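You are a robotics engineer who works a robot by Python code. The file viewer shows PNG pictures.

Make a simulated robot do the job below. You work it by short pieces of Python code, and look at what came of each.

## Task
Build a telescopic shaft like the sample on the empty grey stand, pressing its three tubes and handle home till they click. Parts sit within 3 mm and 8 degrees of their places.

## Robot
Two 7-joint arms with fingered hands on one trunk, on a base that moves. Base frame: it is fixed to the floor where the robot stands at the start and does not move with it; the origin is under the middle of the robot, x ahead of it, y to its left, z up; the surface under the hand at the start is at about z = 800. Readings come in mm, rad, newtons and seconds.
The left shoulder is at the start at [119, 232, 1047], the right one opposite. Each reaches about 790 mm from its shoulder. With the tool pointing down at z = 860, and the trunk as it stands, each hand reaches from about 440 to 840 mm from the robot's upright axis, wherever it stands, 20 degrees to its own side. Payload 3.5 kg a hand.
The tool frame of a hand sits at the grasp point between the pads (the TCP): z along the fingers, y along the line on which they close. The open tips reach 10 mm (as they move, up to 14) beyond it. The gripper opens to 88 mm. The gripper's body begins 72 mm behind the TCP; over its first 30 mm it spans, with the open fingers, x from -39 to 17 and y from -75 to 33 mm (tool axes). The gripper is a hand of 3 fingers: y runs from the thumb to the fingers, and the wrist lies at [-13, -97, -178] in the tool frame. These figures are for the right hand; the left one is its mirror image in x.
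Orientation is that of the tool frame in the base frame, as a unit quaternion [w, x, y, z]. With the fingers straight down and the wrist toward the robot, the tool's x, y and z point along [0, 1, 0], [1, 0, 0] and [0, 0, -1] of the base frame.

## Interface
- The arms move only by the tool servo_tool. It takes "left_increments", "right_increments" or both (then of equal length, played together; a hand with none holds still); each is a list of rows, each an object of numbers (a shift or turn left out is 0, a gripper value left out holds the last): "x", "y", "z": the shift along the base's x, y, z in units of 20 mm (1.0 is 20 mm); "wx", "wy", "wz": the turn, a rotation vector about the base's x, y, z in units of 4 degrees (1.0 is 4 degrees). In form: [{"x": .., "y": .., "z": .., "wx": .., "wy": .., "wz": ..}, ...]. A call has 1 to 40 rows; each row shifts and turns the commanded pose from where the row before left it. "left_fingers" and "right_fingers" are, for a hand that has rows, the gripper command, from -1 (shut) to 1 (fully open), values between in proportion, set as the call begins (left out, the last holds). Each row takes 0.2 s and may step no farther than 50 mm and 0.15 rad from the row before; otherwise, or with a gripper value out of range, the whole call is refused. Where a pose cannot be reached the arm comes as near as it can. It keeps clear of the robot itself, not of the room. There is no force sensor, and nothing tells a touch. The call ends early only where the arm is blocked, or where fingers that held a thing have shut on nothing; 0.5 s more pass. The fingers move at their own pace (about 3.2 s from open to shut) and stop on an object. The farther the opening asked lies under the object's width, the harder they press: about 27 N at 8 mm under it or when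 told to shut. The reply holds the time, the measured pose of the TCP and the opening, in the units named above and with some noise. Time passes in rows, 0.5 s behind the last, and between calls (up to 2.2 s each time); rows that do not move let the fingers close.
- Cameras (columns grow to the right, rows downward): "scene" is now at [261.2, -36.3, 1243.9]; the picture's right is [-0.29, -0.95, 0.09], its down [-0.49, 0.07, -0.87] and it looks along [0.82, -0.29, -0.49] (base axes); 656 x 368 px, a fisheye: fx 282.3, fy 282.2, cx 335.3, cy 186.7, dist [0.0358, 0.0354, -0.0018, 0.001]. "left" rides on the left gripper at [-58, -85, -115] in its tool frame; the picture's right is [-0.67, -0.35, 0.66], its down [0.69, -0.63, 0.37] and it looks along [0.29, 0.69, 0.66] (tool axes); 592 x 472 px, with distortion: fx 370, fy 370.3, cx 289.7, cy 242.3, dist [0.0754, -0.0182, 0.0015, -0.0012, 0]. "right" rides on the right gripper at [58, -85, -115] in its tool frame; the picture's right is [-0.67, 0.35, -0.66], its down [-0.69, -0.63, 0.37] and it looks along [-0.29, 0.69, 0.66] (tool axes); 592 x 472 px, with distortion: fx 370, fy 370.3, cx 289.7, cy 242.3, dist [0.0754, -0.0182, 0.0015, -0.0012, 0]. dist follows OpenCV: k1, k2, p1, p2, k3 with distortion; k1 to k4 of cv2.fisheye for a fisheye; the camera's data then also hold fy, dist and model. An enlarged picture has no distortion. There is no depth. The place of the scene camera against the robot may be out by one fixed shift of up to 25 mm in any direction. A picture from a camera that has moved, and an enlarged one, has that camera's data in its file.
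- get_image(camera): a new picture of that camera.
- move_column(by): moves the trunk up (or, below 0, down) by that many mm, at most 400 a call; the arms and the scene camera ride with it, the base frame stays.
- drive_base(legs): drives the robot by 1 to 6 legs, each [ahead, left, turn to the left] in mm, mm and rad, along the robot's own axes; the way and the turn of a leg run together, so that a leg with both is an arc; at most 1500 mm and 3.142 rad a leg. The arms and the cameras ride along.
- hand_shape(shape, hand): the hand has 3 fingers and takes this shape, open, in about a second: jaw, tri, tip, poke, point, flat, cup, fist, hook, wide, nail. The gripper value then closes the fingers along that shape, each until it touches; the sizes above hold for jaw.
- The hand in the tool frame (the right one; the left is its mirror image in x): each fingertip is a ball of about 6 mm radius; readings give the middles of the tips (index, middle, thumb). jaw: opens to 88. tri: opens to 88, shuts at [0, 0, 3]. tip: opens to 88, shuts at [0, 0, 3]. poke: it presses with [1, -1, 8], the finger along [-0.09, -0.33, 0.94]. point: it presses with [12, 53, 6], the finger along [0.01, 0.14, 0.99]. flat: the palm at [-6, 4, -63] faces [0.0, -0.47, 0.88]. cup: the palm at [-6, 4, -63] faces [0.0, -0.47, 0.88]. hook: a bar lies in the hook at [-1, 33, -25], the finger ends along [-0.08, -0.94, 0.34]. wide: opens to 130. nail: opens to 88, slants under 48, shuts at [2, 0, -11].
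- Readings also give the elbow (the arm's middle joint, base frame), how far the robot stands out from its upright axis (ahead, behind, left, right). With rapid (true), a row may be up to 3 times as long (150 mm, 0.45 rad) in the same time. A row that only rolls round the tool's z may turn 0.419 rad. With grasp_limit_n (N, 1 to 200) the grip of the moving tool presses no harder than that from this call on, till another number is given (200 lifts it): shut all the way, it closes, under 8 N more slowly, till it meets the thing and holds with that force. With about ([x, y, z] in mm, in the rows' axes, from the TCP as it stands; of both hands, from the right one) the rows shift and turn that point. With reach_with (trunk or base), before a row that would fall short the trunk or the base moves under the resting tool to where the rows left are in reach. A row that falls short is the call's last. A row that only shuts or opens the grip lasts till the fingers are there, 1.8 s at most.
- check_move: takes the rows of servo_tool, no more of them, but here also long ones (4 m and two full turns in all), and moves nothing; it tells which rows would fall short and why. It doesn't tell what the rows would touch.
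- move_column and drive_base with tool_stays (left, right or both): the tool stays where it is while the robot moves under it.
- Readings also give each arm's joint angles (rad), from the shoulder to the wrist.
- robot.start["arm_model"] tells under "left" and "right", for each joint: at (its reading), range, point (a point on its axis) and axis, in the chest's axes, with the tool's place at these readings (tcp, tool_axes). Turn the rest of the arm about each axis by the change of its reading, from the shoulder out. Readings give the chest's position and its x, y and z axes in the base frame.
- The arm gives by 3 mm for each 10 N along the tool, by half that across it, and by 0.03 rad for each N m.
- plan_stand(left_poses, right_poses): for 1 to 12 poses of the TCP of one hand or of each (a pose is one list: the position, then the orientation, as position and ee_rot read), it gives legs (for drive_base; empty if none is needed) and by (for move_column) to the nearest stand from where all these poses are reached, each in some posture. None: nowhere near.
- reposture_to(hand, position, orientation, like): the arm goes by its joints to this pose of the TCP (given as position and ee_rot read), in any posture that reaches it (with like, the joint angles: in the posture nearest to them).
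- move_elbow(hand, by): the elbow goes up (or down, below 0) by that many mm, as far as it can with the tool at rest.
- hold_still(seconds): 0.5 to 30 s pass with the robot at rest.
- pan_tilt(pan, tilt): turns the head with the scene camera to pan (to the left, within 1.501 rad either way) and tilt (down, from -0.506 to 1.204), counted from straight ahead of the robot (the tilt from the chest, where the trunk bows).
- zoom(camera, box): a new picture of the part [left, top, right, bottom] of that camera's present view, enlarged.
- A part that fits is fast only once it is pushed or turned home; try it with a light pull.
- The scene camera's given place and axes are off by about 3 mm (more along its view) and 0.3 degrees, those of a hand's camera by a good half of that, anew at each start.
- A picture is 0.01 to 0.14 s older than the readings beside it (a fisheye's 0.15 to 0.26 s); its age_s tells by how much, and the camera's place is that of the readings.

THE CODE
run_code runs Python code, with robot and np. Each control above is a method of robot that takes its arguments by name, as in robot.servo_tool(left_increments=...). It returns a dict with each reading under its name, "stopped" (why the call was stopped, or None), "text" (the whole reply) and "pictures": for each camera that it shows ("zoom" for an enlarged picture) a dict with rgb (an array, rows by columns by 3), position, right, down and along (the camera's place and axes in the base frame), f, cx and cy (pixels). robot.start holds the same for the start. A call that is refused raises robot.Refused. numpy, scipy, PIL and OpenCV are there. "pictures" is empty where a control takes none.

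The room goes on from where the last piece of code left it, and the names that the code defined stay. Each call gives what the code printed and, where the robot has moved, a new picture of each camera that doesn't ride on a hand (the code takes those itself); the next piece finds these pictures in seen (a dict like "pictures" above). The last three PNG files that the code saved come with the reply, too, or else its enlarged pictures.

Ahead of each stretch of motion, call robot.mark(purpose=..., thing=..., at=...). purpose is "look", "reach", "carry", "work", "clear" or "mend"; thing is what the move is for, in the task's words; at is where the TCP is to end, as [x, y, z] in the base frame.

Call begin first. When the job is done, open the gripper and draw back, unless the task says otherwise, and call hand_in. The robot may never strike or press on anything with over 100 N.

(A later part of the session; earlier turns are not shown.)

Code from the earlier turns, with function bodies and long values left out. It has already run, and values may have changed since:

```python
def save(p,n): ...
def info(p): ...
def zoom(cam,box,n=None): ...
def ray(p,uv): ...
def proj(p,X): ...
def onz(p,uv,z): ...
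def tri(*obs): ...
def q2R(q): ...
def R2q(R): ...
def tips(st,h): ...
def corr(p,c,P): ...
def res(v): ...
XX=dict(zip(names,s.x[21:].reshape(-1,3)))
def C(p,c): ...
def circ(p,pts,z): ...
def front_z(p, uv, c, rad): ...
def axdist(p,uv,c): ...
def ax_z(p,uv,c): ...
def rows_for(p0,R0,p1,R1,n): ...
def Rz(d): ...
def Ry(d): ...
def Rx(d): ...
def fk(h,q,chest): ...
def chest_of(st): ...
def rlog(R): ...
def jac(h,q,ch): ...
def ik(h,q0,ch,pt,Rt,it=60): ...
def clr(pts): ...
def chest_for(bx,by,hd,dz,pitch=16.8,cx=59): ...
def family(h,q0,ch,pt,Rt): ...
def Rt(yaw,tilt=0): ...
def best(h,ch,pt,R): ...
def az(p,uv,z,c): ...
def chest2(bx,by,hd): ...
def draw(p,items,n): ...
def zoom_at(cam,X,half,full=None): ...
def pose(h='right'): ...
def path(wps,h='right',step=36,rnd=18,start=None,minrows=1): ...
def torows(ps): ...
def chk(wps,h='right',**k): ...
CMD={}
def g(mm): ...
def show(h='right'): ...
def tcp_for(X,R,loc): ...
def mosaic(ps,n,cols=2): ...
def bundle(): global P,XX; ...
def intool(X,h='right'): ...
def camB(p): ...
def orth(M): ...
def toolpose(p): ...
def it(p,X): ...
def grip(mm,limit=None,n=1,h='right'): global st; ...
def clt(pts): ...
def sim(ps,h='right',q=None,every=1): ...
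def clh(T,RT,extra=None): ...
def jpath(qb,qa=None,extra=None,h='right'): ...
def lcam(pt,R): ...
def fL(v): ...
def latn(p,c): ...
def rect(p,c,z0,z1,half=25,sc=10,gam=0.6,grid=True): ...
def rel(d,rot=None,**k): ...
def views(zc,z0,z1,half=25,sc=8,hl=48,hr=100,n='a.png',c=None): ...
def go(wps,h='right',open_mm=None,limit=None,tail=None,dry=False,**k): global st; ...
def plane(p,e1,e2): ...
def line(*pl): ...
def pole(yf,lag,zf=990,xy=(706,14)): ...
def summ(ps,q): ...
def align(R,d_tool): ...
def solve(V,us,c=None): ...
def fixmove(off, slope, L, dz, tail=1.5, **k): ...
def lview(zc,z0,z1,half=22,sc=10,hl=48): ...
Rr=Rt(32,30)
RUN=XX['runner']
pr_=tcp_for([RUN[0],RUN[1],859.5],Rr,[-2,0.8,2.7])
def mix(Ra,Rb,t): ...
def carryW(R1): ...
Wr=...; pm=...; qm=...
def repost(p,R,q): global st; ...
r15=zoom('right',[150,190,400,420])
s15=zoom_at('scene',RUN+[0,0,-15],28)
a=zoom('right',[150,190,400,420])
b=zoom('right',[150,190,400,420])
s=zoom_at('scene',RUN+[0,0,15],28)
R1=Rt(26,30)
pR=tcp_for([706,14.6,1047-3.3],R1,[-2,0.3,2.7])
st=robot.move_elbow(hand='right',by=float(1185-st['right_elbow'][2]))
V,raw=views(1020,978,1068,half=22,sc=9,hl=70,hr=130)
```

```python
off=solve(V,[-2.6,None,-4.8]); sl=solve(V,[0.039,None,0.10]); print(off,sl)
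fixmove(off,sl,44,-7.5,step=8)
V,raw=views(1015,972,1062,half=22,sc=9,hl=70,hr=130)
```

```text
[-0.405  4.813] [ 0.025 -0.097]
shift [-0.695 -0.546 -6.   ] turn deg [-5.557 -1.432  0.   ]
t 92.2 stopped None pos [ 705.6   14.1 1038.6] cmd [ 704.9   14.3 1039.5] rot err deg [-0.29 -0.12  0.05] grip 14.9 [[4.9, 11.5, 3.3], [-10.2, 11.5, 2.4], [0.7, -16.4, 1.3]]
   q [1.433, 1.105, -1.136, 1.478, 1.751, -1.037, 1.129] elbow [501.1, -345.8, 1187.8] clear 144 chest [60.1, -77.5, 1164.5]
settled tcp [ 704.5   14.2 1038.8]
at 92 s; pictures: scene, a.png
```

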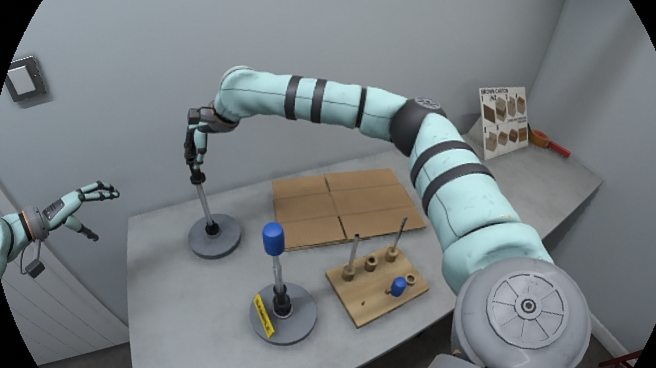

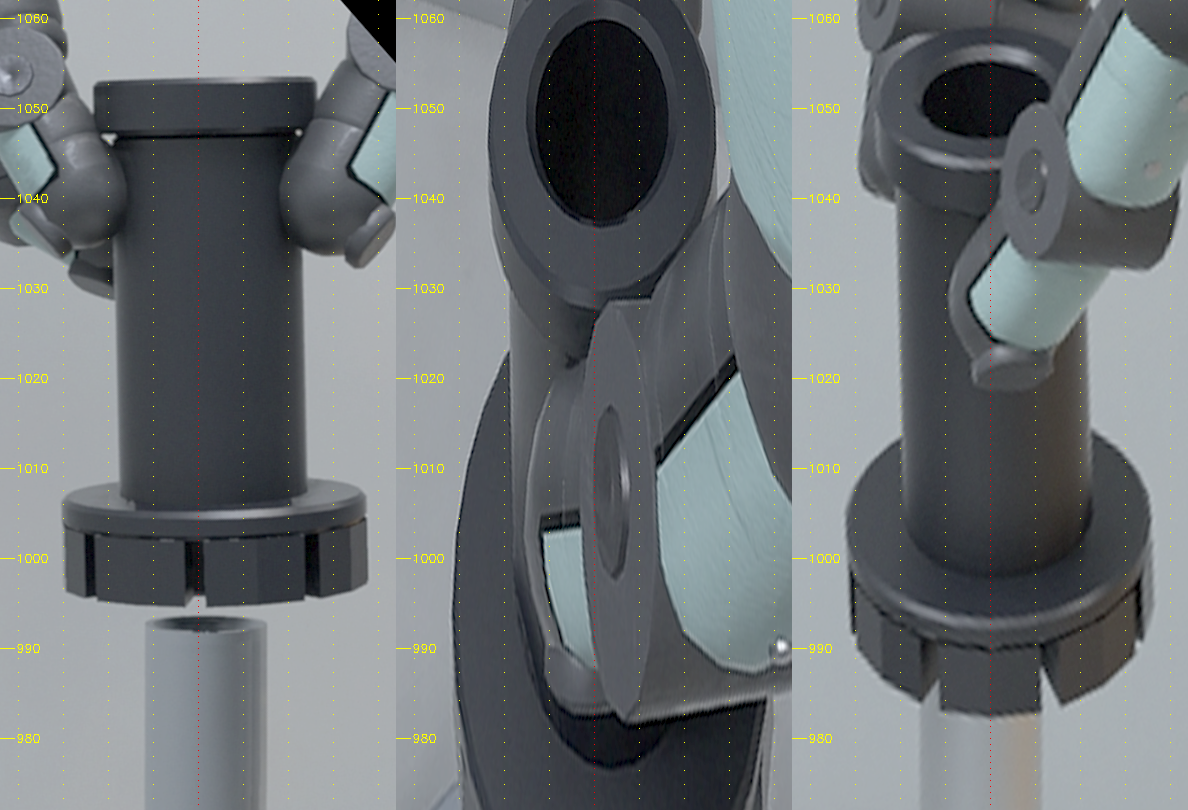

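```python
off=solve(V,[1.15,None,2.15]); sl=solve(V,[-0.024,None,-0.029]); print(off,sl)
fixmove(off,sl,44,-2,tail=0.7,step=8)
V,raw=views(1015,972,1062,half=22,sc=9,hl=70,hr=130)
```

```text
[ 0.198 -2.153] [0.007 0.031]
shift [-0.488  0.794 -1.3  ] turn deg [ 1.77  -0.378  0.   ]
t 93.0 stopped None pos [ 705.4   16.9 1036.8] cmd [ 704.4   15.1 1037.5] rot err deg [-0.03 -0.06  0.12] grip 14.9 [[4.9, 11.5, 3.3], [-10.2, 11.5, 2.4], [0.7, -16.4, 1.3]]
   q [1.41, 1.114, -1.124, 1.496, 1.728, -0.991, 1.122] elbow [499.5, -353.4, 1183.5] clear 141 chest [60.2, -77.6, 1164.5]
settled tcp [ 704.2   15.3 1038. ]
at 93 s; pictures: scene, a.png
```

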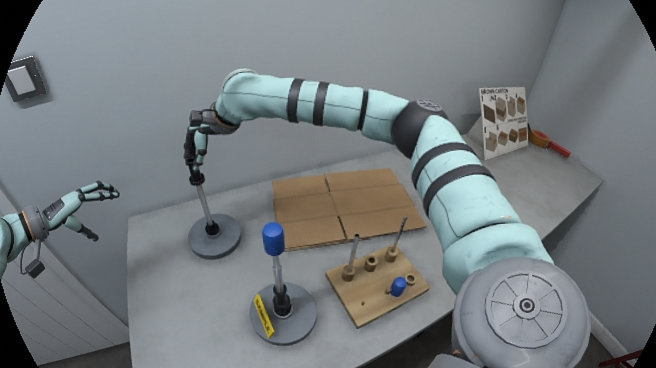

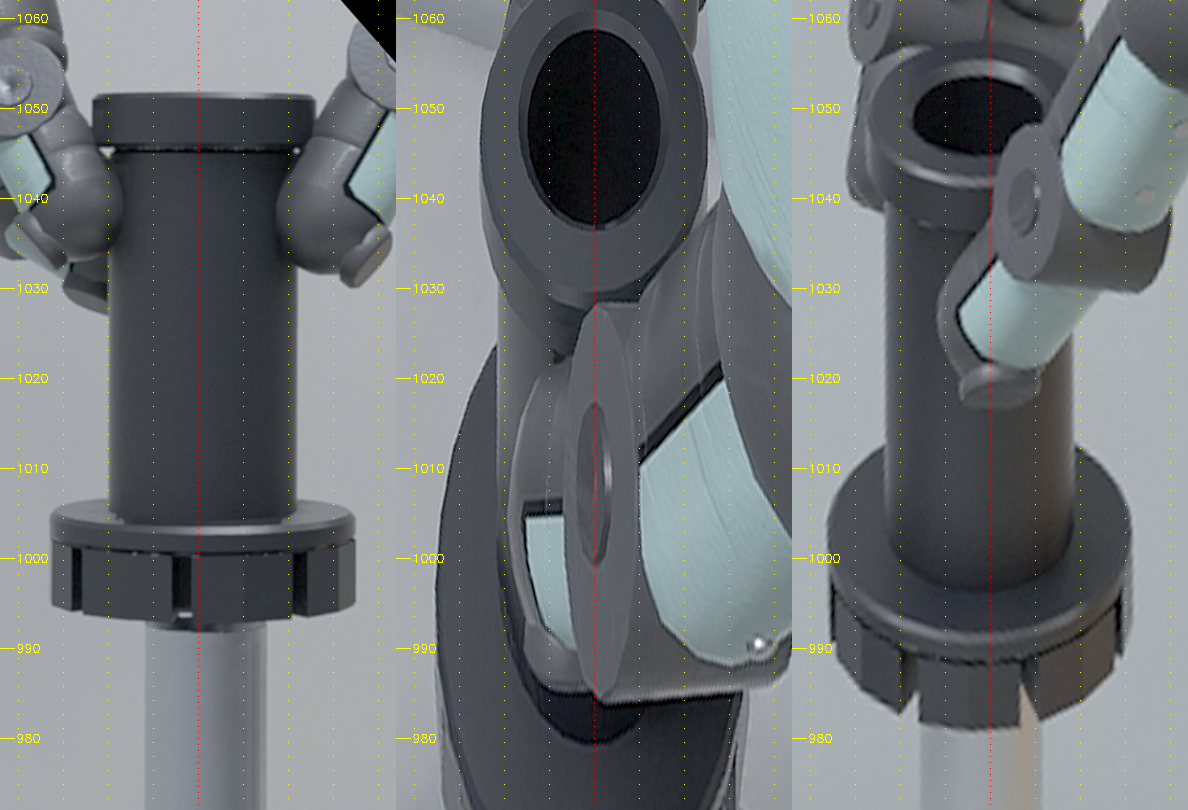

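```python
rel([-0.2,-0.2,-12],step=3.5)
V,raw=views(1005,962,1052,half=22,sc=9,hl=70,hr=130)
```

```text
t 94.4 stopped None pos [ 704.8   15.4 1026.9] cmd [ 704.2   14.9 1025.5] rot err deg [-0.11 -0.14  0.01] grip 15.2 [[4.9, 11.5, 3.3], [-8.7, 12.7, 2.9], [-1.4, -15.2, 2.5]]
   q [1.389, 1.11, -1.127, 1.499, 1.703, -0.97, 1.121] elbow [501.7, -349.9, 1180.2] clear 136 chest [60.1, -77.5, 1164.6]
settled tcp [ 705.    15.6 1024.9]
at 94 s; pictures: scene, a.png
```

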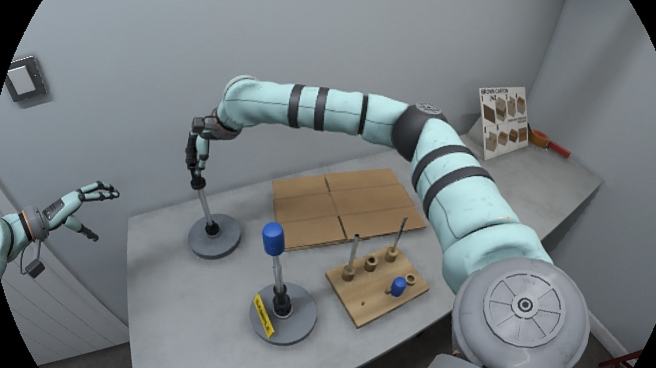

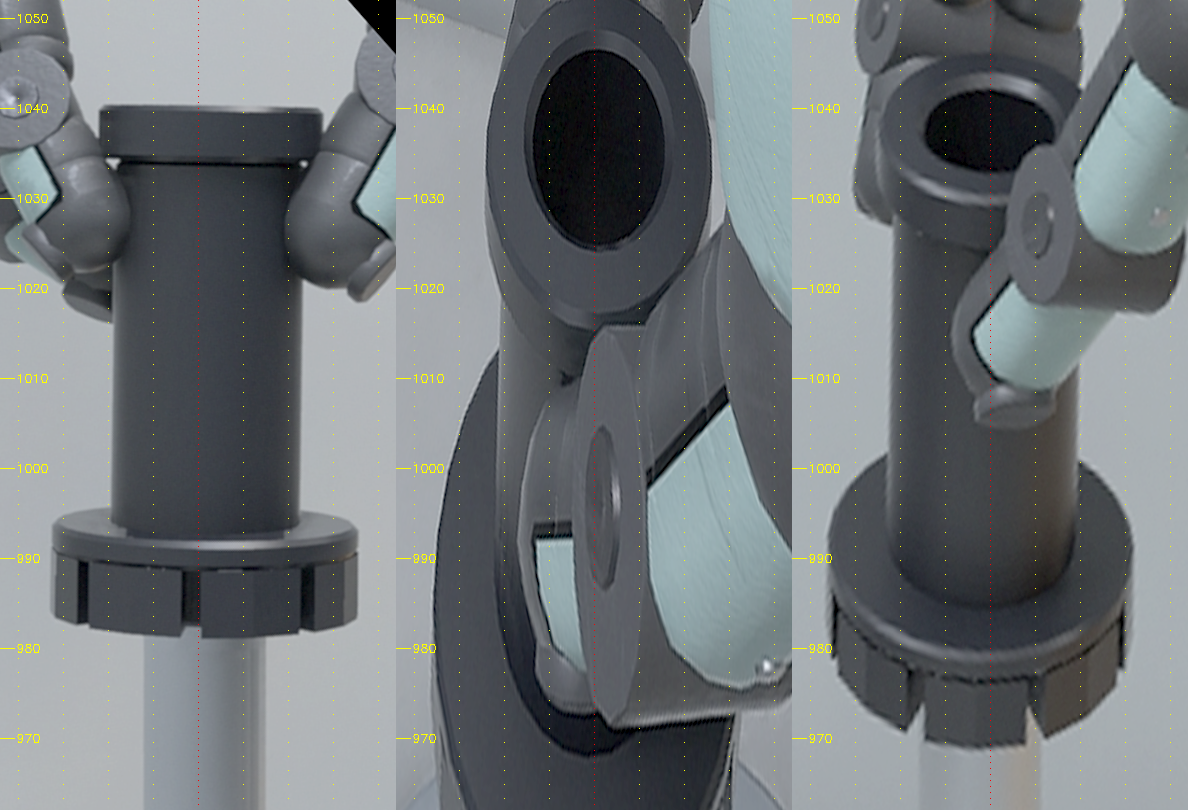

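```python
rel([0,0.5,-95],step=13)
f=robot.get_image(camera='right')['pictures']['right']; s=zoom_at('scene',[706,14,975],30); l=zoom_at('left',[706,14,960],110)
mosaic([f,l,s],'a.png',3); print(it(f,[706,14.6,991]))
```

```text
t 96.9 stopped None pos [705.5  15.  930.3] cmd [704.2  15.4 930.5] rot err deg [-0.15  0.01  0.04] grip 13.2 [[4.9, 11.5, 3.3], [-8.7, 12.7, 2.9], [-0.1, -15.7, 2.2]]
   q [1.229, 1.023, -1.148, 1.442, 1.525, -0.792, 1.072] elbow [500.3, -346.7, 1130.5] clear 105 chest [60.1, -77.5, 1164.6]
[ 24.6   0.5 -55.3]
at 97 s; pictures: scene, a.png
```

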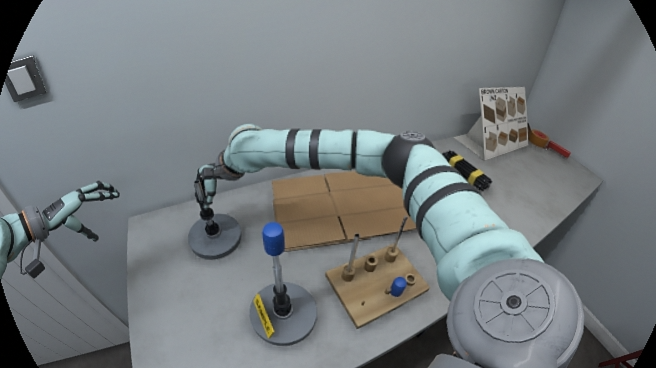

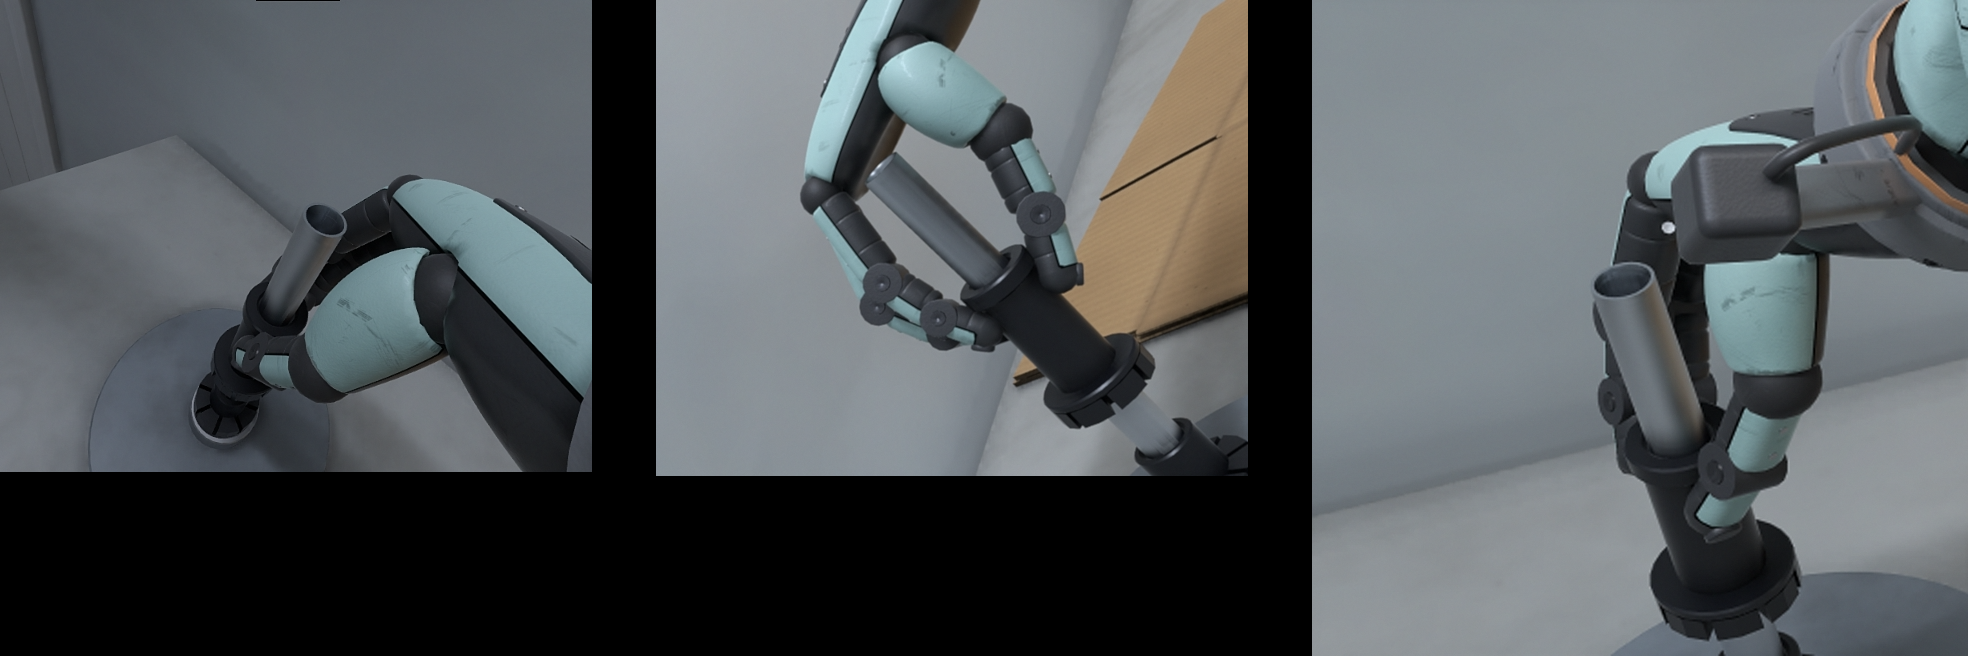

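```python
rel([0,0,-26],step=7)
V,raw=views(870,812,928,half=24,sc=7,hl=75,hr=120)
```

```text
t 98.5 stopped None pos [704.7  15.7 905.9] cmd [704.2  15.4 904.5] rot err deg [-0.11 -0.14  0.01] grip 13.2 [[4.9, 11.5, 3.3], [-8.7, 12.7, 2.9], [-0.1, -15.7, 2.2]]
   q [1.197, 0.995, -1.18, 1.407, 1.487, -0.726, 1.047] elbow [497.6, -342.2, 1118.5] clear 103 chest [61.2, -77.3, 1167.1]
settled tcp [703.2  16.3 904.4]
at 99 s; pictures: scene, a.png
```

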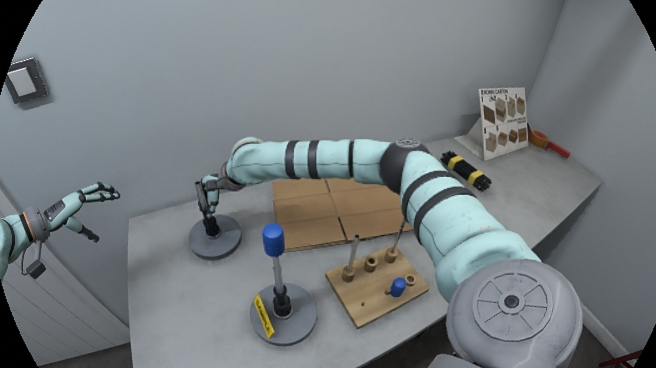

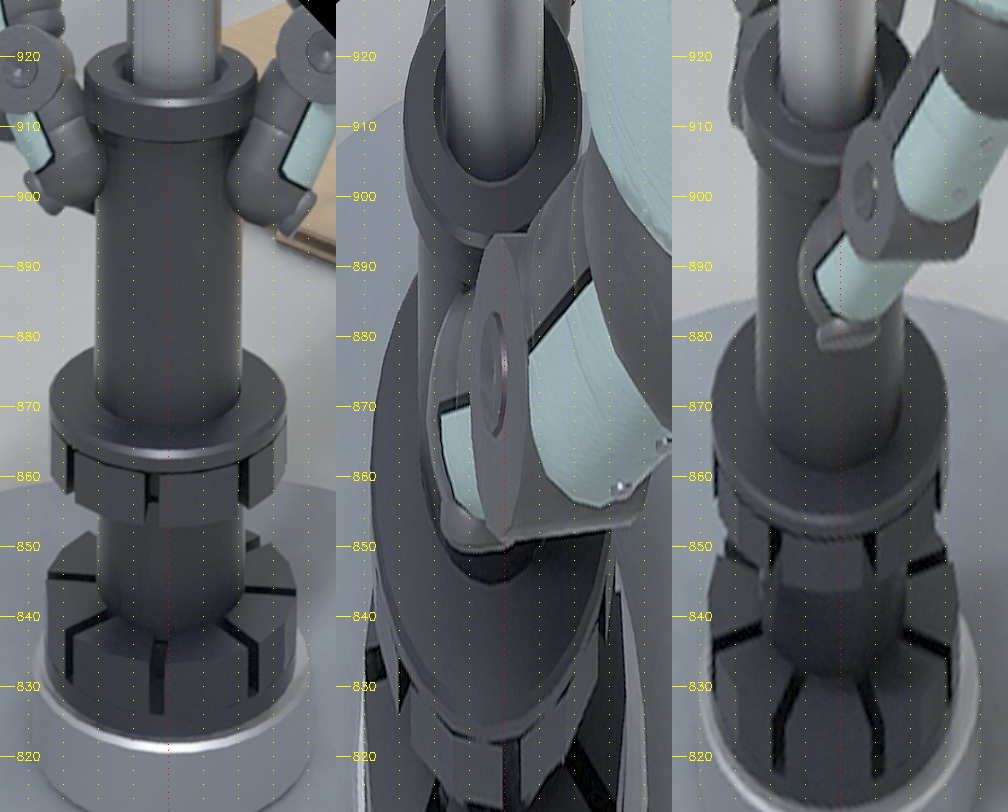

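```python
robot.mark(purpose='clear',thing='runner',at=[704,15,1025])
grip(38,limit=8)
rel([0,0,120],step=32)
V2,raw2=views(910,812,1002,sc=5,hl=135,hr=150,n='c.png')
ch=chest_of(st); q0=np.array(st['right_joint angles']); MID=XX['mid']; print(MID)
for yp,tl in [(-15,85),(0,85),(-15,78)]:
    Rm=Rt(yp,tl); pm_=tcp_for(MID-[0,0,13],Rm,[0,0,2.0])
    Wm=[([620,-170,1040],mix(CMD['right'][1],Rm,.6)),(pm_+[0,0,70],Rm),(pm_,Rm)]
    print(yp,tl,pm_,'thin in tool',Rm.T@(XX['thin']-pm_)); qq=sim(path(Wm,start=CMD['right']),every=3)
    R2_=Rt(8,tl); print(' carry')
    sim(path([(pm_+[0,0,70],Rm),([600,-200,1130],mix(Rm,R2_,.5)),([706,14,1165],R2_),([706,14,1014],R2_)],start=(pm_,Rm)),q=qq,every=3)
```

```text
t 100.1 stopped None pos [705.   15.6 905.8] cmd [704.2  15.4 904.5] rot err deg [-0.11 -0.14  0.01] grip 36.6 [[4.9, 24.5, 3.6], [-9.3, 25.1, 3.8], [-0.2, -26.8, 3.1]]
   q [1.197, 0.995, -1.178, 1.408, 1.485, -0.728, 1.047] elbow [497.6, -342.2, 1118.5] clear 103 chest [61.5, -77.2, 1166.9]
t 101.7 stopped None pos [ 705.5   15.3 1026.1] cmd [ 704.2   15.4 1024.5] rot err deg [-0.29 -0.16 -0.08] grip 37.1 [[4.9, 24.5, 3.6], [-9.3, 25.1, 3.8], [-0.2, -26.8, 3.1]]
   q [1.379, 1.103, -1.117, 1.491, 1.7, -0.972, 1.115] elbow [501.5, -351.3, 1177.4] clear 138 chest [61.5, -77.2, 1166.9]
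settled tcp [ 702.9   15.8 1025.3]
[ 500.497 -272.939  968.168]
-15 85 [ 499.982 -274.863  955.342] thin in tool [   3.022   44.5   -108.986]
[ 700.    6. 1025.] [ 1.34  1.14 -1.11  1.54  1.68 -0.93  1.14] [ 498. -364. 1175.] 135 150 0.0
[ 669.  -63. 1031.] [ 1.1   1.45 -1.02  1.87  1.47 -0.58  1.37] [ 449. -454. 1183.] 118 144 0.1
[ 634. -140. 1037.] [ 0.48  1.72 -0.6   2.09  0.78 -0.18  2.04] [ 376. -520. 1203.] 123 89 0.2
[ 574. -210. 1034.] [-0.55  1.37  0.35  2.26  0.36 -0.14  2.34] [ 261. -573. 1128.] 154 53 0.3
[ 505. -270. 1019.] [-0.83  0.93  0.44  2.38  0.24  0.07  2.23] [ 125. -565. 1075.] 206 58 0.0
[ 500. -275.  955.] [-0.75  0.82  0.25  2.24  0.12  0.21  2.11] [ 114. -547. 1038.] 211 52 0.0
 carry
[ 500. -275.  967.] [-0.77  0.84  0.29  2.27  0.14  0.19  2.13] [ 114. -550. 1045.] 211 52 0.0
[ 522. -259. 1048.] [-0.79  1.03  0.5   2.38  0.31  0.02  2.31] [ 154. -573. 1087.] 194 58 0.0
[ 585. -211. 1114.] [-0.57  1.39  0.52  2.24  0.48 -0.02  2.47] [ 262. -574. 1138.] 166 93 0.0
[ 635. -129. 1142.] [ 0.14  1.54 -0.06  2.09  0.54 -0.1   2.55] [ 360. -533. 1153.] 132 121 0.1
[ 681.  -37. 1157.] [ 0.94  1.43 -0.79  1.87  0.64 -0.1   2.49] [ 442. -463. 1165.] 130 136 0.0
[ 706.   14. 1119.] [ 1.08  1.24 -0.96  1.67  0.61 -0.02  2.39] [ 474. -414. 1142.] 124 110 0.0
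[ 706.   14. 1026.] [ 0.85  1.07 -0.85  1.56  0.47  0.07  2.26] [ 463. -402. 1071.] 114 36 0.0
[ 706.   14. 1014.] [ 0.83  1.05 -0.84  1.54  0.46  0.09  2.24] [ 461. -400. 1063.] 113 28 0.2
0 85 [ 500.497 -274.931  955.342] thin in tool [   2.346   14.435 -116.715]
[ 700.    5. 1025.] [ 1.34  1.14 -1.1   1.54  1.69 -0.92  1.13] [ 498. -365. 1175.] 136 150 0.0
[ 664.  -73. 1032.] [ 1.06  1.47 -0.99  1.84  1.7  -0.55  1.13] [ 444. -461. 1183.] 126 143 0.1
[ 624. -158. 1039.] [ 0.19  1.7  -0.32  2.    2.52 -0.18  0.28] [ 362. -530. 1193.] 148 90 0.2
[ 553. -229. 1032.] [-0.6   1.28  0.41  2.16  2.73 -0.3   0.04] [ 238. -576. 1112.] 186 31 0.2
[ 501. -275.  991.] [-0.7   0.88  0.42  2.16  2.79 -0.54 -0.04] [ 140. -555. 1043.] 227 24 0.0
[ 500. -275.  955.] [-0.64  0.82  0.34  2.08  2.77 -0.6  -0.09] [ 138. -543. 1020.] 227 21 0.0
 carry
[ 500. -275.  967.] [-0.66  0.84  0.37  2.1   2.78 -0.58 -0.07] [ 138. -547. 1028.] 227 21 0.0
[ 522. -259. 1048.] [-0.7   1.05  0.52  2.22  2.81 -0.41  0.07] [ 175. -572. 1079.] 211 37 0.0
[ 585. -211. 1114.] [-0.48  1.37  0.48  2.13  2.85 -0.26  0.21] [ 272. -570. 1128.] 180 89 0.0
[ 635. -129. 1142.] [ 0.19  1.57 -0.12  2.03  2.85 -0.08  0.24] [ 365. -530. 1160.] 143 122 0.3
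[ 681.  -37. 1157.] [ 1.04  1.47 -0.93  1.85  2.83  0.02  0.27] [ 443. -462. 1181.] 135 146 0.1
[ 706.   14. 1119.] [ 1.1   1.25 -0.99  1.67  2.77  0.02  0.22] [ 475. -413. 1146.] 124 114 0.0
[ 706.   14. 1026.] [ 0.8   1.03 -0.75  1.55  2.65 -0.08  0.1 ] [ 458. -401. 1057.] 113 26 0.0
[ 706.   14. 1014.] [ 0.77  1.   -0.72  1.53  2.64 -0.1   0.08] [ 454. -397. 1045.] 113 16 0.0
-15 78 [ 499.991 -274.829  955.584] thin in tool [ -10.526   44.5   -108.527]
[ 700.    5. 1025.] [ 1.34  1.14 -1.11  1.54  1.67 -0.93  1.15] [ 498. -365. 1175.] 135 150 0.0
[ 665.  -72. 1032.] [ 1.09  1.48 -1.02  1.9   1.44 -0.58  1.42] [ 443. -461. 1188.] 115 144 0.1
[ 625. -157. 1039.] [ 0.29  1.8  -0.45  2.13  0.5  -0.18  2.37] [ 361. -526. 1222.] 127 86 0.1
[ 553. -228. 1032.] [-0.77  1.38  0.49  2.34 -0.01 -0.17  2.74] [ 236. -581. 1152.] 165 56 0.1
[ 500. -275.  992.] [-0.86  0.94  0.41  2.37 -0.18  0.02  2.6 ] [ 122. -567. 1082.] 209 59 0.0
[ 500. -275.  956.] [-0.79  0.87  0.3   2.29 -0.25  0.08  2.53] [ 118. -556. 1054.] 210 52 0.0
 carry
[ 500. -275.  968.] [-0.81  0.9   0.34  2.32 -0.23  0.06  2.55] [ 119. -559. 1063.] 210 53 0.0
[ 522. -259. 1048.] [-0.89  1.14  0.59  2.41 -0.04 -0.07  2.74] [ 165. -582. 1126.] 194 69 0.0
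[ 585. -211. 1114.] [-0.77  1.51  0.69  2.24  0.12 -0.05  2.88] [ 268. -573. 1186.] 168 111 0.0
[ 635. -129. 1142.] [ 0.21  1.73 -0.17  2.1   0.21 -0.09  2.95] [ 362. -528. 1209.] 138 142 0.0
[ 681.  -37. 1157.] [ 1.31  1.54 -1.21  1.89  0.42 -0.09  2.77] [ 441. -458. 1220.] 139 174 0.1
[ 706.   14. 1119.] [ 1.3   1.32 -1.24  1.68  0.38 -0.04  2.7 ] [ 477. -411. 1187.] 131 150 0.0
[ 706.   14. 1026.] [ 0.97  1.15 -0.99  1.59  0.23 -0.    2.58] [ 472. -405. 1104.] 115 66 0.0
[ 706.   14. 1014.] [ 0.94  1.12 -0.97  1.58  0.21  0.01  2.56] [ 470. -403. 1094.] 114 56 0.3
at 102 s; pictures: scene, c.png
```

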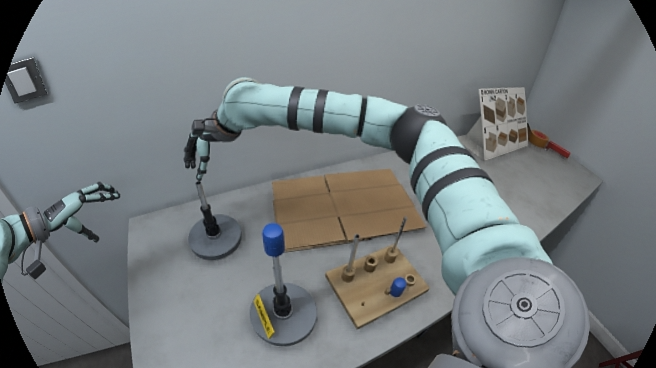

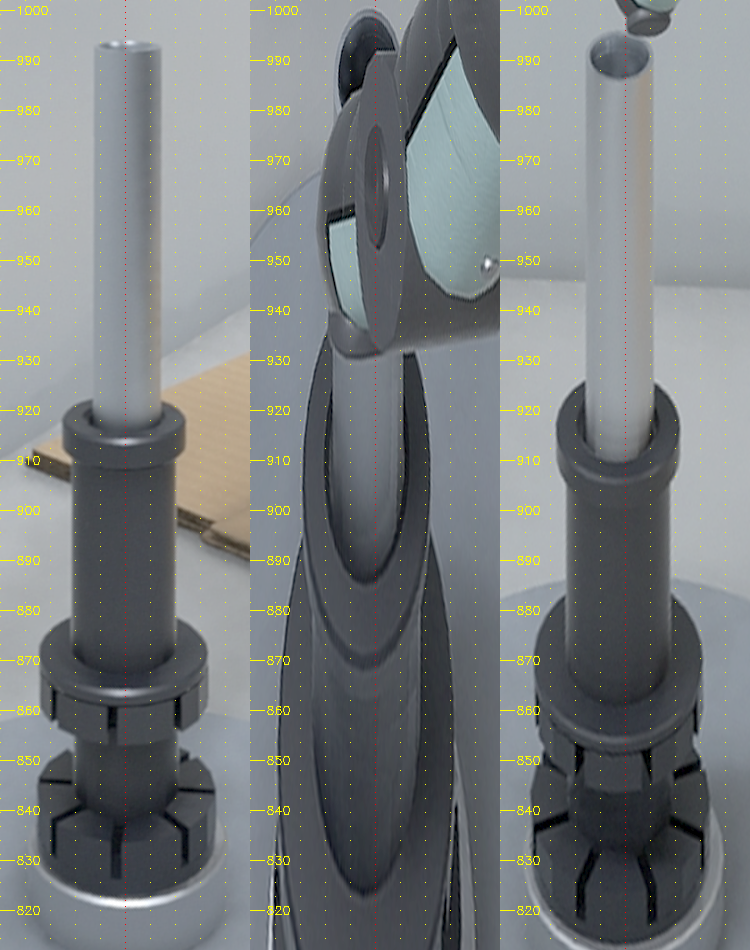

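```python
Rm=Rt(-18,80); MID=np.array([500.3,-272.3,969.0]); pm_=tcp_for(MID-[0,0,13.5],Rm,[0,0,2.0])
Wm=[([625,-170,1055],mix(CMD['right'][1],Rm,.6)),(pm_+[0,0,80],Rm),(pm_+[0,0,6],Rm)]
ps=go(Wm,tail=[[0,0,-4],[0,0,-2]],dry=True,step=32)
o=summ(ps,q0); print(o)
if o[0][:3].min()>40 and o[0][3]>-2:
    robot.mark(purpose='reach',thing='middle tube',at=pm_.tolist())
    go(Wm,tail=[[0,0,-4],[0,0,-2]],step=32,open_mm=34,limit=6)
    r16=zoom('right',[170,210,370,390]); s16=zoom_at('scene',MID+[0,0,-13],20); mosaic([r16,s16],'a.png')
    print(toolpose(r16)[0],it(r16,MID),proj(C(r16,'r'),MID),proj(C(s16,'s'),MID))
```

```text
every row is in reach
right fingertips at the last pose, as now bent (base frame): [[525.0, -277.0, 961.0], [525.0, -279.0, 947.0], [476.0, -263.0, 956.0]]
[ 701.    7. 1026.] [ 1.35  1.14 -1.11  1.53  1.68 -0.93  1.14] [ 499. -363. 1175.] 136 151 0.0
[ 672.  -60. 1037.] [ 1.15  1.44 -1.03  1.86  1.48 -0.64  1.4 ] [ 453. -448. 1186.] 120 152 0.0
[ 641. -133. 1049.] [ 0.75  1.75 -0.82  2.1   0.92 -0.27  1.97] [ 384. -512. 1219.] 121 109 0.1
[ 589. -200. 1049.] [-0.67  1.61  0.46  2.26 -0.03 -0.24  2.91] [ 294. -564. 1194.] 144 71 0.0
[ 517. -260. 1038.] [-0.88  1.09  0.54  2.45 -0.16 -0.16  2.83] [ 155. -580. 1115.] 190 71 0.0
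[ 500. -274.  973.] [-0.8   0.83  0.33  2.35 -0.34  0.01  2.68] [ 108. -551. 1050.] 206 59 0.0
[ 500. -274.  956.] [-0.77  0.79  0.29  2.31 -0.38  0.05  2.65] [ 105. -544. 1037.] 206 58 0.0
(array([116.,  58.,  98.,  -0.]), np.float64(0.75), array([-0.77,  0.79,  0.29,  2.31, -0.38,  0.05,  2.65]), array([ 105., -544., 1037.]))
t 106.2 stopped None pos [ 500.7 -272.5  956.5] cmd [ 499.7 -274.2  955.8] rot err deg [ 0.   -0.06  0.1 ] grip 33.2 [[4.6, 22.5, 4.9], [-8.3, 23.5, 3.0], [-0.1, -24.3, 2.6]]
   q [-0.775, 0.812, 0.291, 2.32, -0.04, 0.037, 2.327] elbow [104.7, -544.2, 1041.5] clear 207 chest [57.4, -78.5, 1165.8]
[ 499.93  -272.105  957.263] [11.5  0.4 -2.1] [238.52  242.311] [329.683 283.363]
at 106 s; pictures: scene, a.png
```

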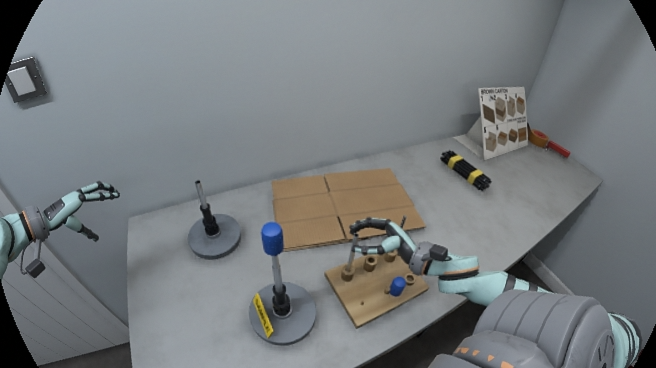

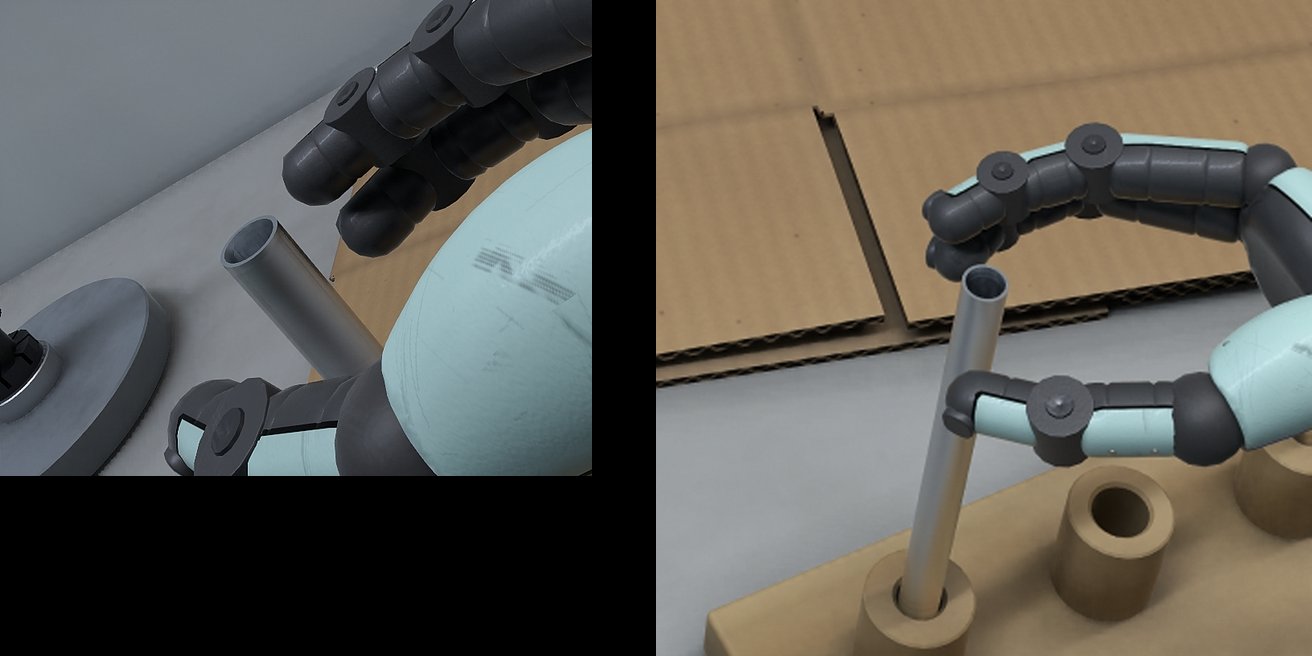

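```python
def tt(r,s,a,b):
    X,e=tri((C(r,'r'),a),(C(s,'s'),b)); return it(r,X),e[0]
for n,a,b in [('top',(250,242),(329,283)),('index',(314,172),(294,218)),('middle',(368,224),(300,256)),('thumb',(205,420),(314,398))]: print(n,tt(r16,s16,a,b))
print('down in tool',toolpose(r16)[1].T@[0,0,-1])
```

```text
top (array([ 9.9,  1.8, -2. ]), 0.0)
index (array([ 3.5, 26.1,  4. ]), 0.2)
middle (array([-9.9, 25.8,  3.3]), 0.4)
thumb (array([  0.5, -21.1,   3.6]), 0.2)
down in tool [-0.985 -0.001  0.172]
at 106 s; pictures: none, as the robot has not moved
```

```python
rel([-0.8,-1.2,-1.5],minrows=2,open_mm=18)
r16=zoom('right',[170,210,370,390]); s16=zoom_at('scene',MID+[0,0,-13],20); mosaic([r16,s16],'a.png'); print(toolpose(r16)[0])
```

```text
t 107.1 stopped None pos [ 498.5 -275.1  954.2] cmd [ 498.9 -275.4  954.3] rot err deg [ 0.   -0.06  0.1 ] grip 21.7 [[4.7, 12.2, 2.3], [-9.0, 14.7, 2.9], [1.3, -13.5, 0.8]]
   q [-0.78, 0.808, 0.293, 2.316, -0.042, 0.047, 2.321] elbow [103.6, -547.1, 1039.1] clear 209 chest [57.3, -78.5, 1165.8]
[ 498.429 -274.642  955.185]
at 107 s; pictures: scene, a.png
```

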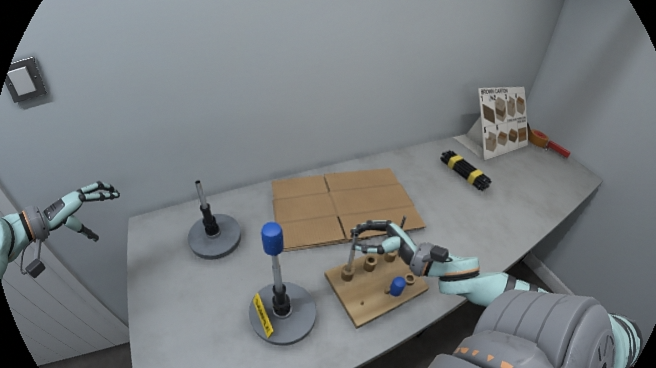

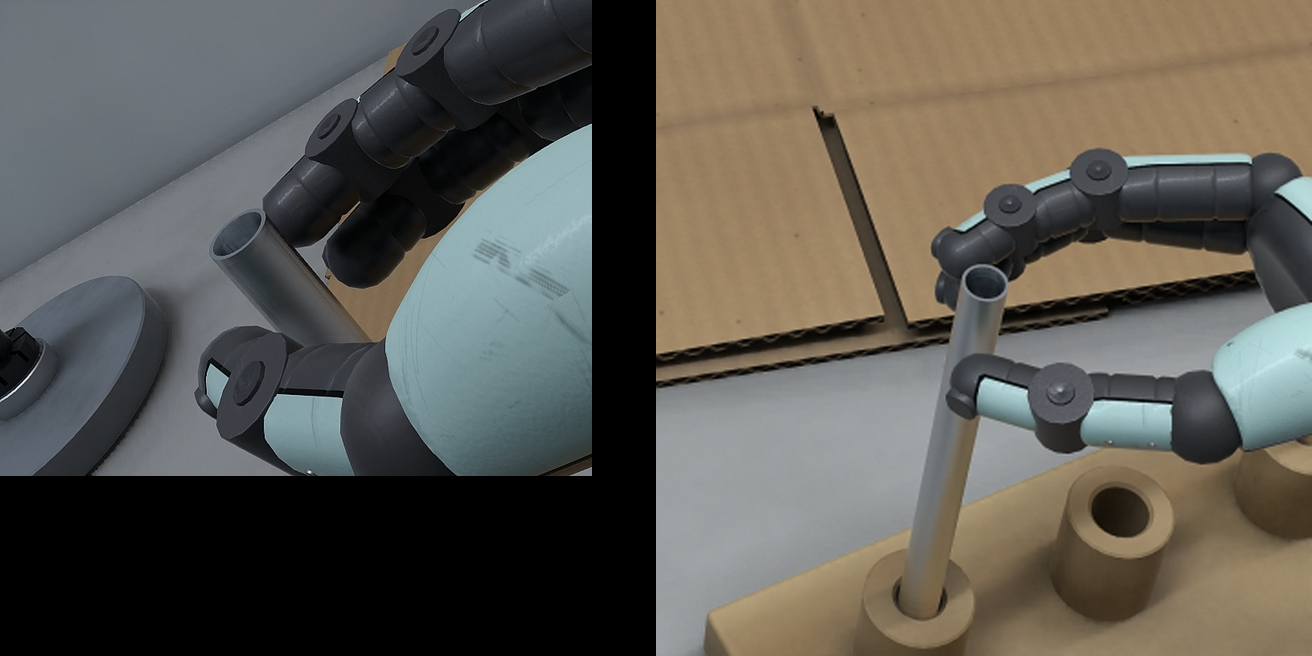

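```python
for n,a,b in [('top',(238,234),(329,283)),('index',(294,213),(303,249)),('middle',(355,256),(306,288))]: print(n,tt(r16,s16,a,b))
grip(0,limit=6,n=3)
a=zoom('right',[170,210,370,390]); sa=zoom_at('scene',MID+[0,0,-13],20)
robot.mark(purpose='carry',thing='middle tube into the thick tube',at=[705,12,1013])
rel([0,0,18],step=7)
b=zoom('right',[170,210,370,390]); sb=zoom_at('scene',MID+[0,0,-13],20); mosaic([a,sa,b,sb],'a.png')
```

```text
top (array([11.4,  3.3,  0.4]), 0.1)
index (array([ 3.1, 18.8,  5.4]), 1.3)
middle (array([-11.2,  20.1,   5.1]), 0.5)
t 108.6 stopped None pos [ 498.6 -275.1  954.2] cmd [ 498.9 -275.4  954.3] rot err deg [ 0.   -0.06  0.1 ] grip 5.9 [[4.5, 6.8, 3.7], [-8.1, 8.2, 3.4], [-0.9, -10.5, 2.3]]
   q [-0.78, 0.81, 0.293, 2.316, -0.042, 0.045, 2.321] elbow [104.2, -545.2, 1041.5] clear 208 chest [57.4, -78.5, 1165.8]
t 109.9 stopped None pos [ 500.5 -274.   972.5] cmd [ 498.9 -275.4  972.3] rot err deg [-0.18 -0.09  0.16] grip 5.8 [[4.5, 6.8, 3.7], [-8.1, 8.2, 3.4], [-0.9, -10.5, 2.3]]
   q [-0.805, 0.841, 0.34, 2.356, -0.003, 0.012, 2.349] elbow [107.5, -553.9, 1050.9] clear 208 chest [57.5, -78.6, 1165.8]
at 110 s; pictures: scene, a.png
```

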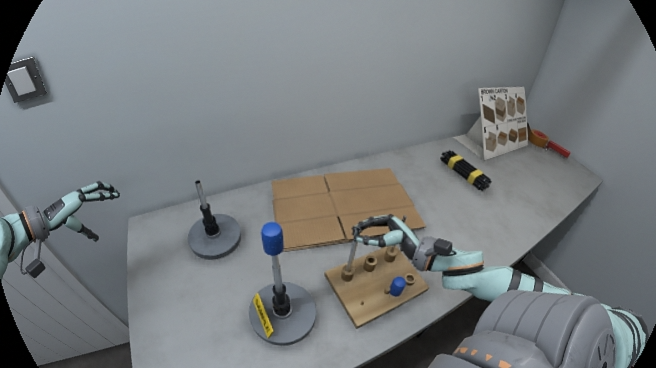

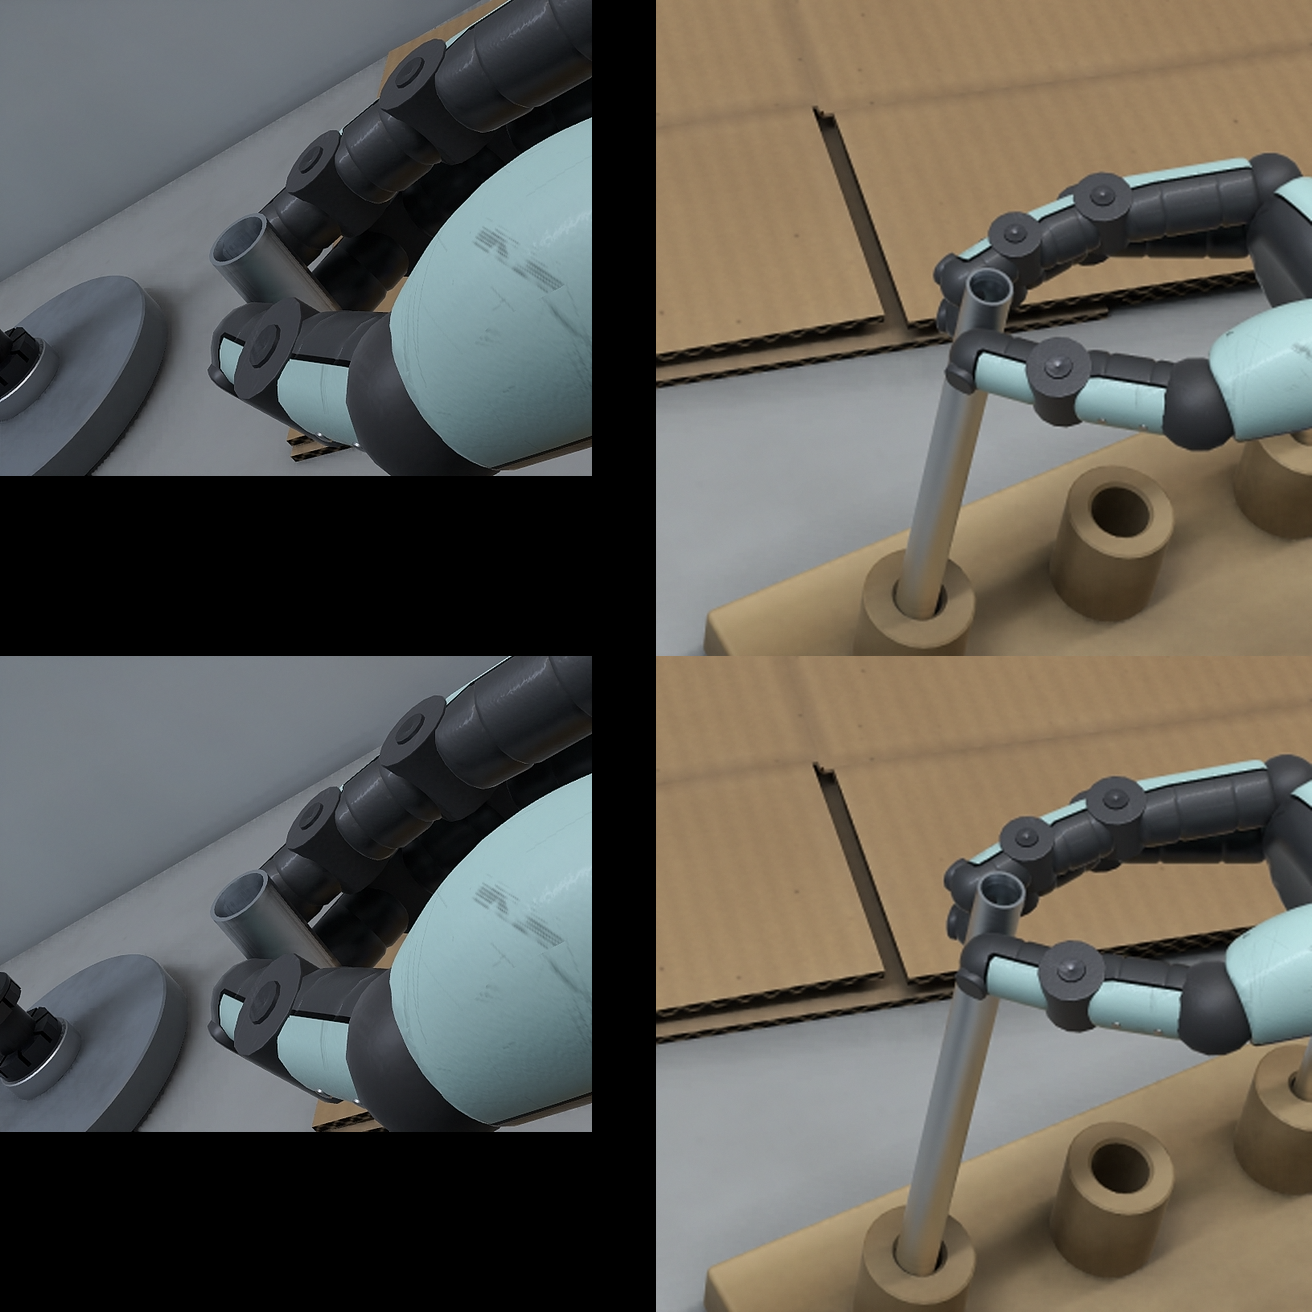

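```python
R2_=Rt(10,80); pM=tcp_for([705.6,14.8,1141],R2_,[0,0,2.0])
Wc=[(pm_+[0,0,75],Rm),([600,-205,1125],mix(Rm,R2_,.5)),(pM+[-8,-20,22],R2_),(pM+[0,0,5],R2_)]
ch=chest_of(st); q0=np.array(st['right_joint angles'])
ps=go(Wc,tail=[[0,0,-3.5],[0,0,-1.5]],dry=True,step=26); o=summ(ps,q0); print(o)
if o[0][:3].min()>40 and o[0][3]>-2:
    go(Wc,tail=[[0,0,-3.5],[0,0,-1.5]],step=26)
    V,raw=views(1040,965,1115,half=25,sc=6,hl=105,hr=130)
```

```text
every row is in reach
right fingertips at the last pose, as now bent (base frame): [[712.0, 19.0, 1146.0], [714.0, 16.0, 1133.0], [695.0, 13.0, 1142.0]]
[ 499. -275.  981.] [-0.8   0.86  0.36  2.37  0.02 -0.01  2.37] [ 109. -557. 1055.] 207 61 0.2
[ 513. -265. 1042.] [-0.85  1.03  0.54  2.45  0.16 -0.12  2.51] [ 141. -576. 1097.] 196 73 0.0
[ 563. -231. 1090.] [-0.74  1.33  0.61  2.32  0.29 -0.1   2.62] [ 227. -582. 1142.] 173 84 0.0
[ 608. -187. 1128.] [-0.49  1.6   0.48  2.15  0.37 -0.02  2.69] [ 302. -561. 1184.] 161 121 0.1
[ 642. -120. 1142.] [ 0.41  1.68 -0.35  2.05  0.4  -0.05  2.73] [ 372. -522. 1194.] 137 140 0.1
[ 676.  -52. 1155.] [ 1.2   1.56 -1.12  1.87  0.46  0.    2.67] [ 431. -469. 1210.] 141 165 0.0
[ 703.    6. 1151.] [ 1.42  1.36 -1.34  1.66  0.45  0.06  2.67] [ 470. -414. 1211.] 148 174 0.0
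[ 706.   13. 1141.] [ 1.39  1.33 -1.31  1.64  0.44  0.06  2.65] [ 474. -409. 1202.] 144 166 0.0
(array([135.,  61., 113.,  -0.]), np.float64(0.35), array([ 1.39,  1.33, -1.31,  1.64,  0.44,  0.06,  2.65]), array([ 474., -409., 1202.]))
t 114.6 stopped None pos [ 707.3   12.4 1140.7] cmd [ 705.9   12.9 1141.3] rot err deg [ 0.04  0.   -0.15] grip 5.7 [[4.6, 6.3, 2.9], [-8.5, 7.1, 3.7], [-0.9, -10.5, 2.3]]
   q [1.386, 1.347, -1.3, 1.672, 0.595, 0.045, 2.505] elbow [471.8, -411.2, 1204.5] clear 143 chest [60.0, -77.7, 1164.9]
settled tcp [ 705.5   12.7 1141.2]
at 115 s; pictures: scene, a.png
```

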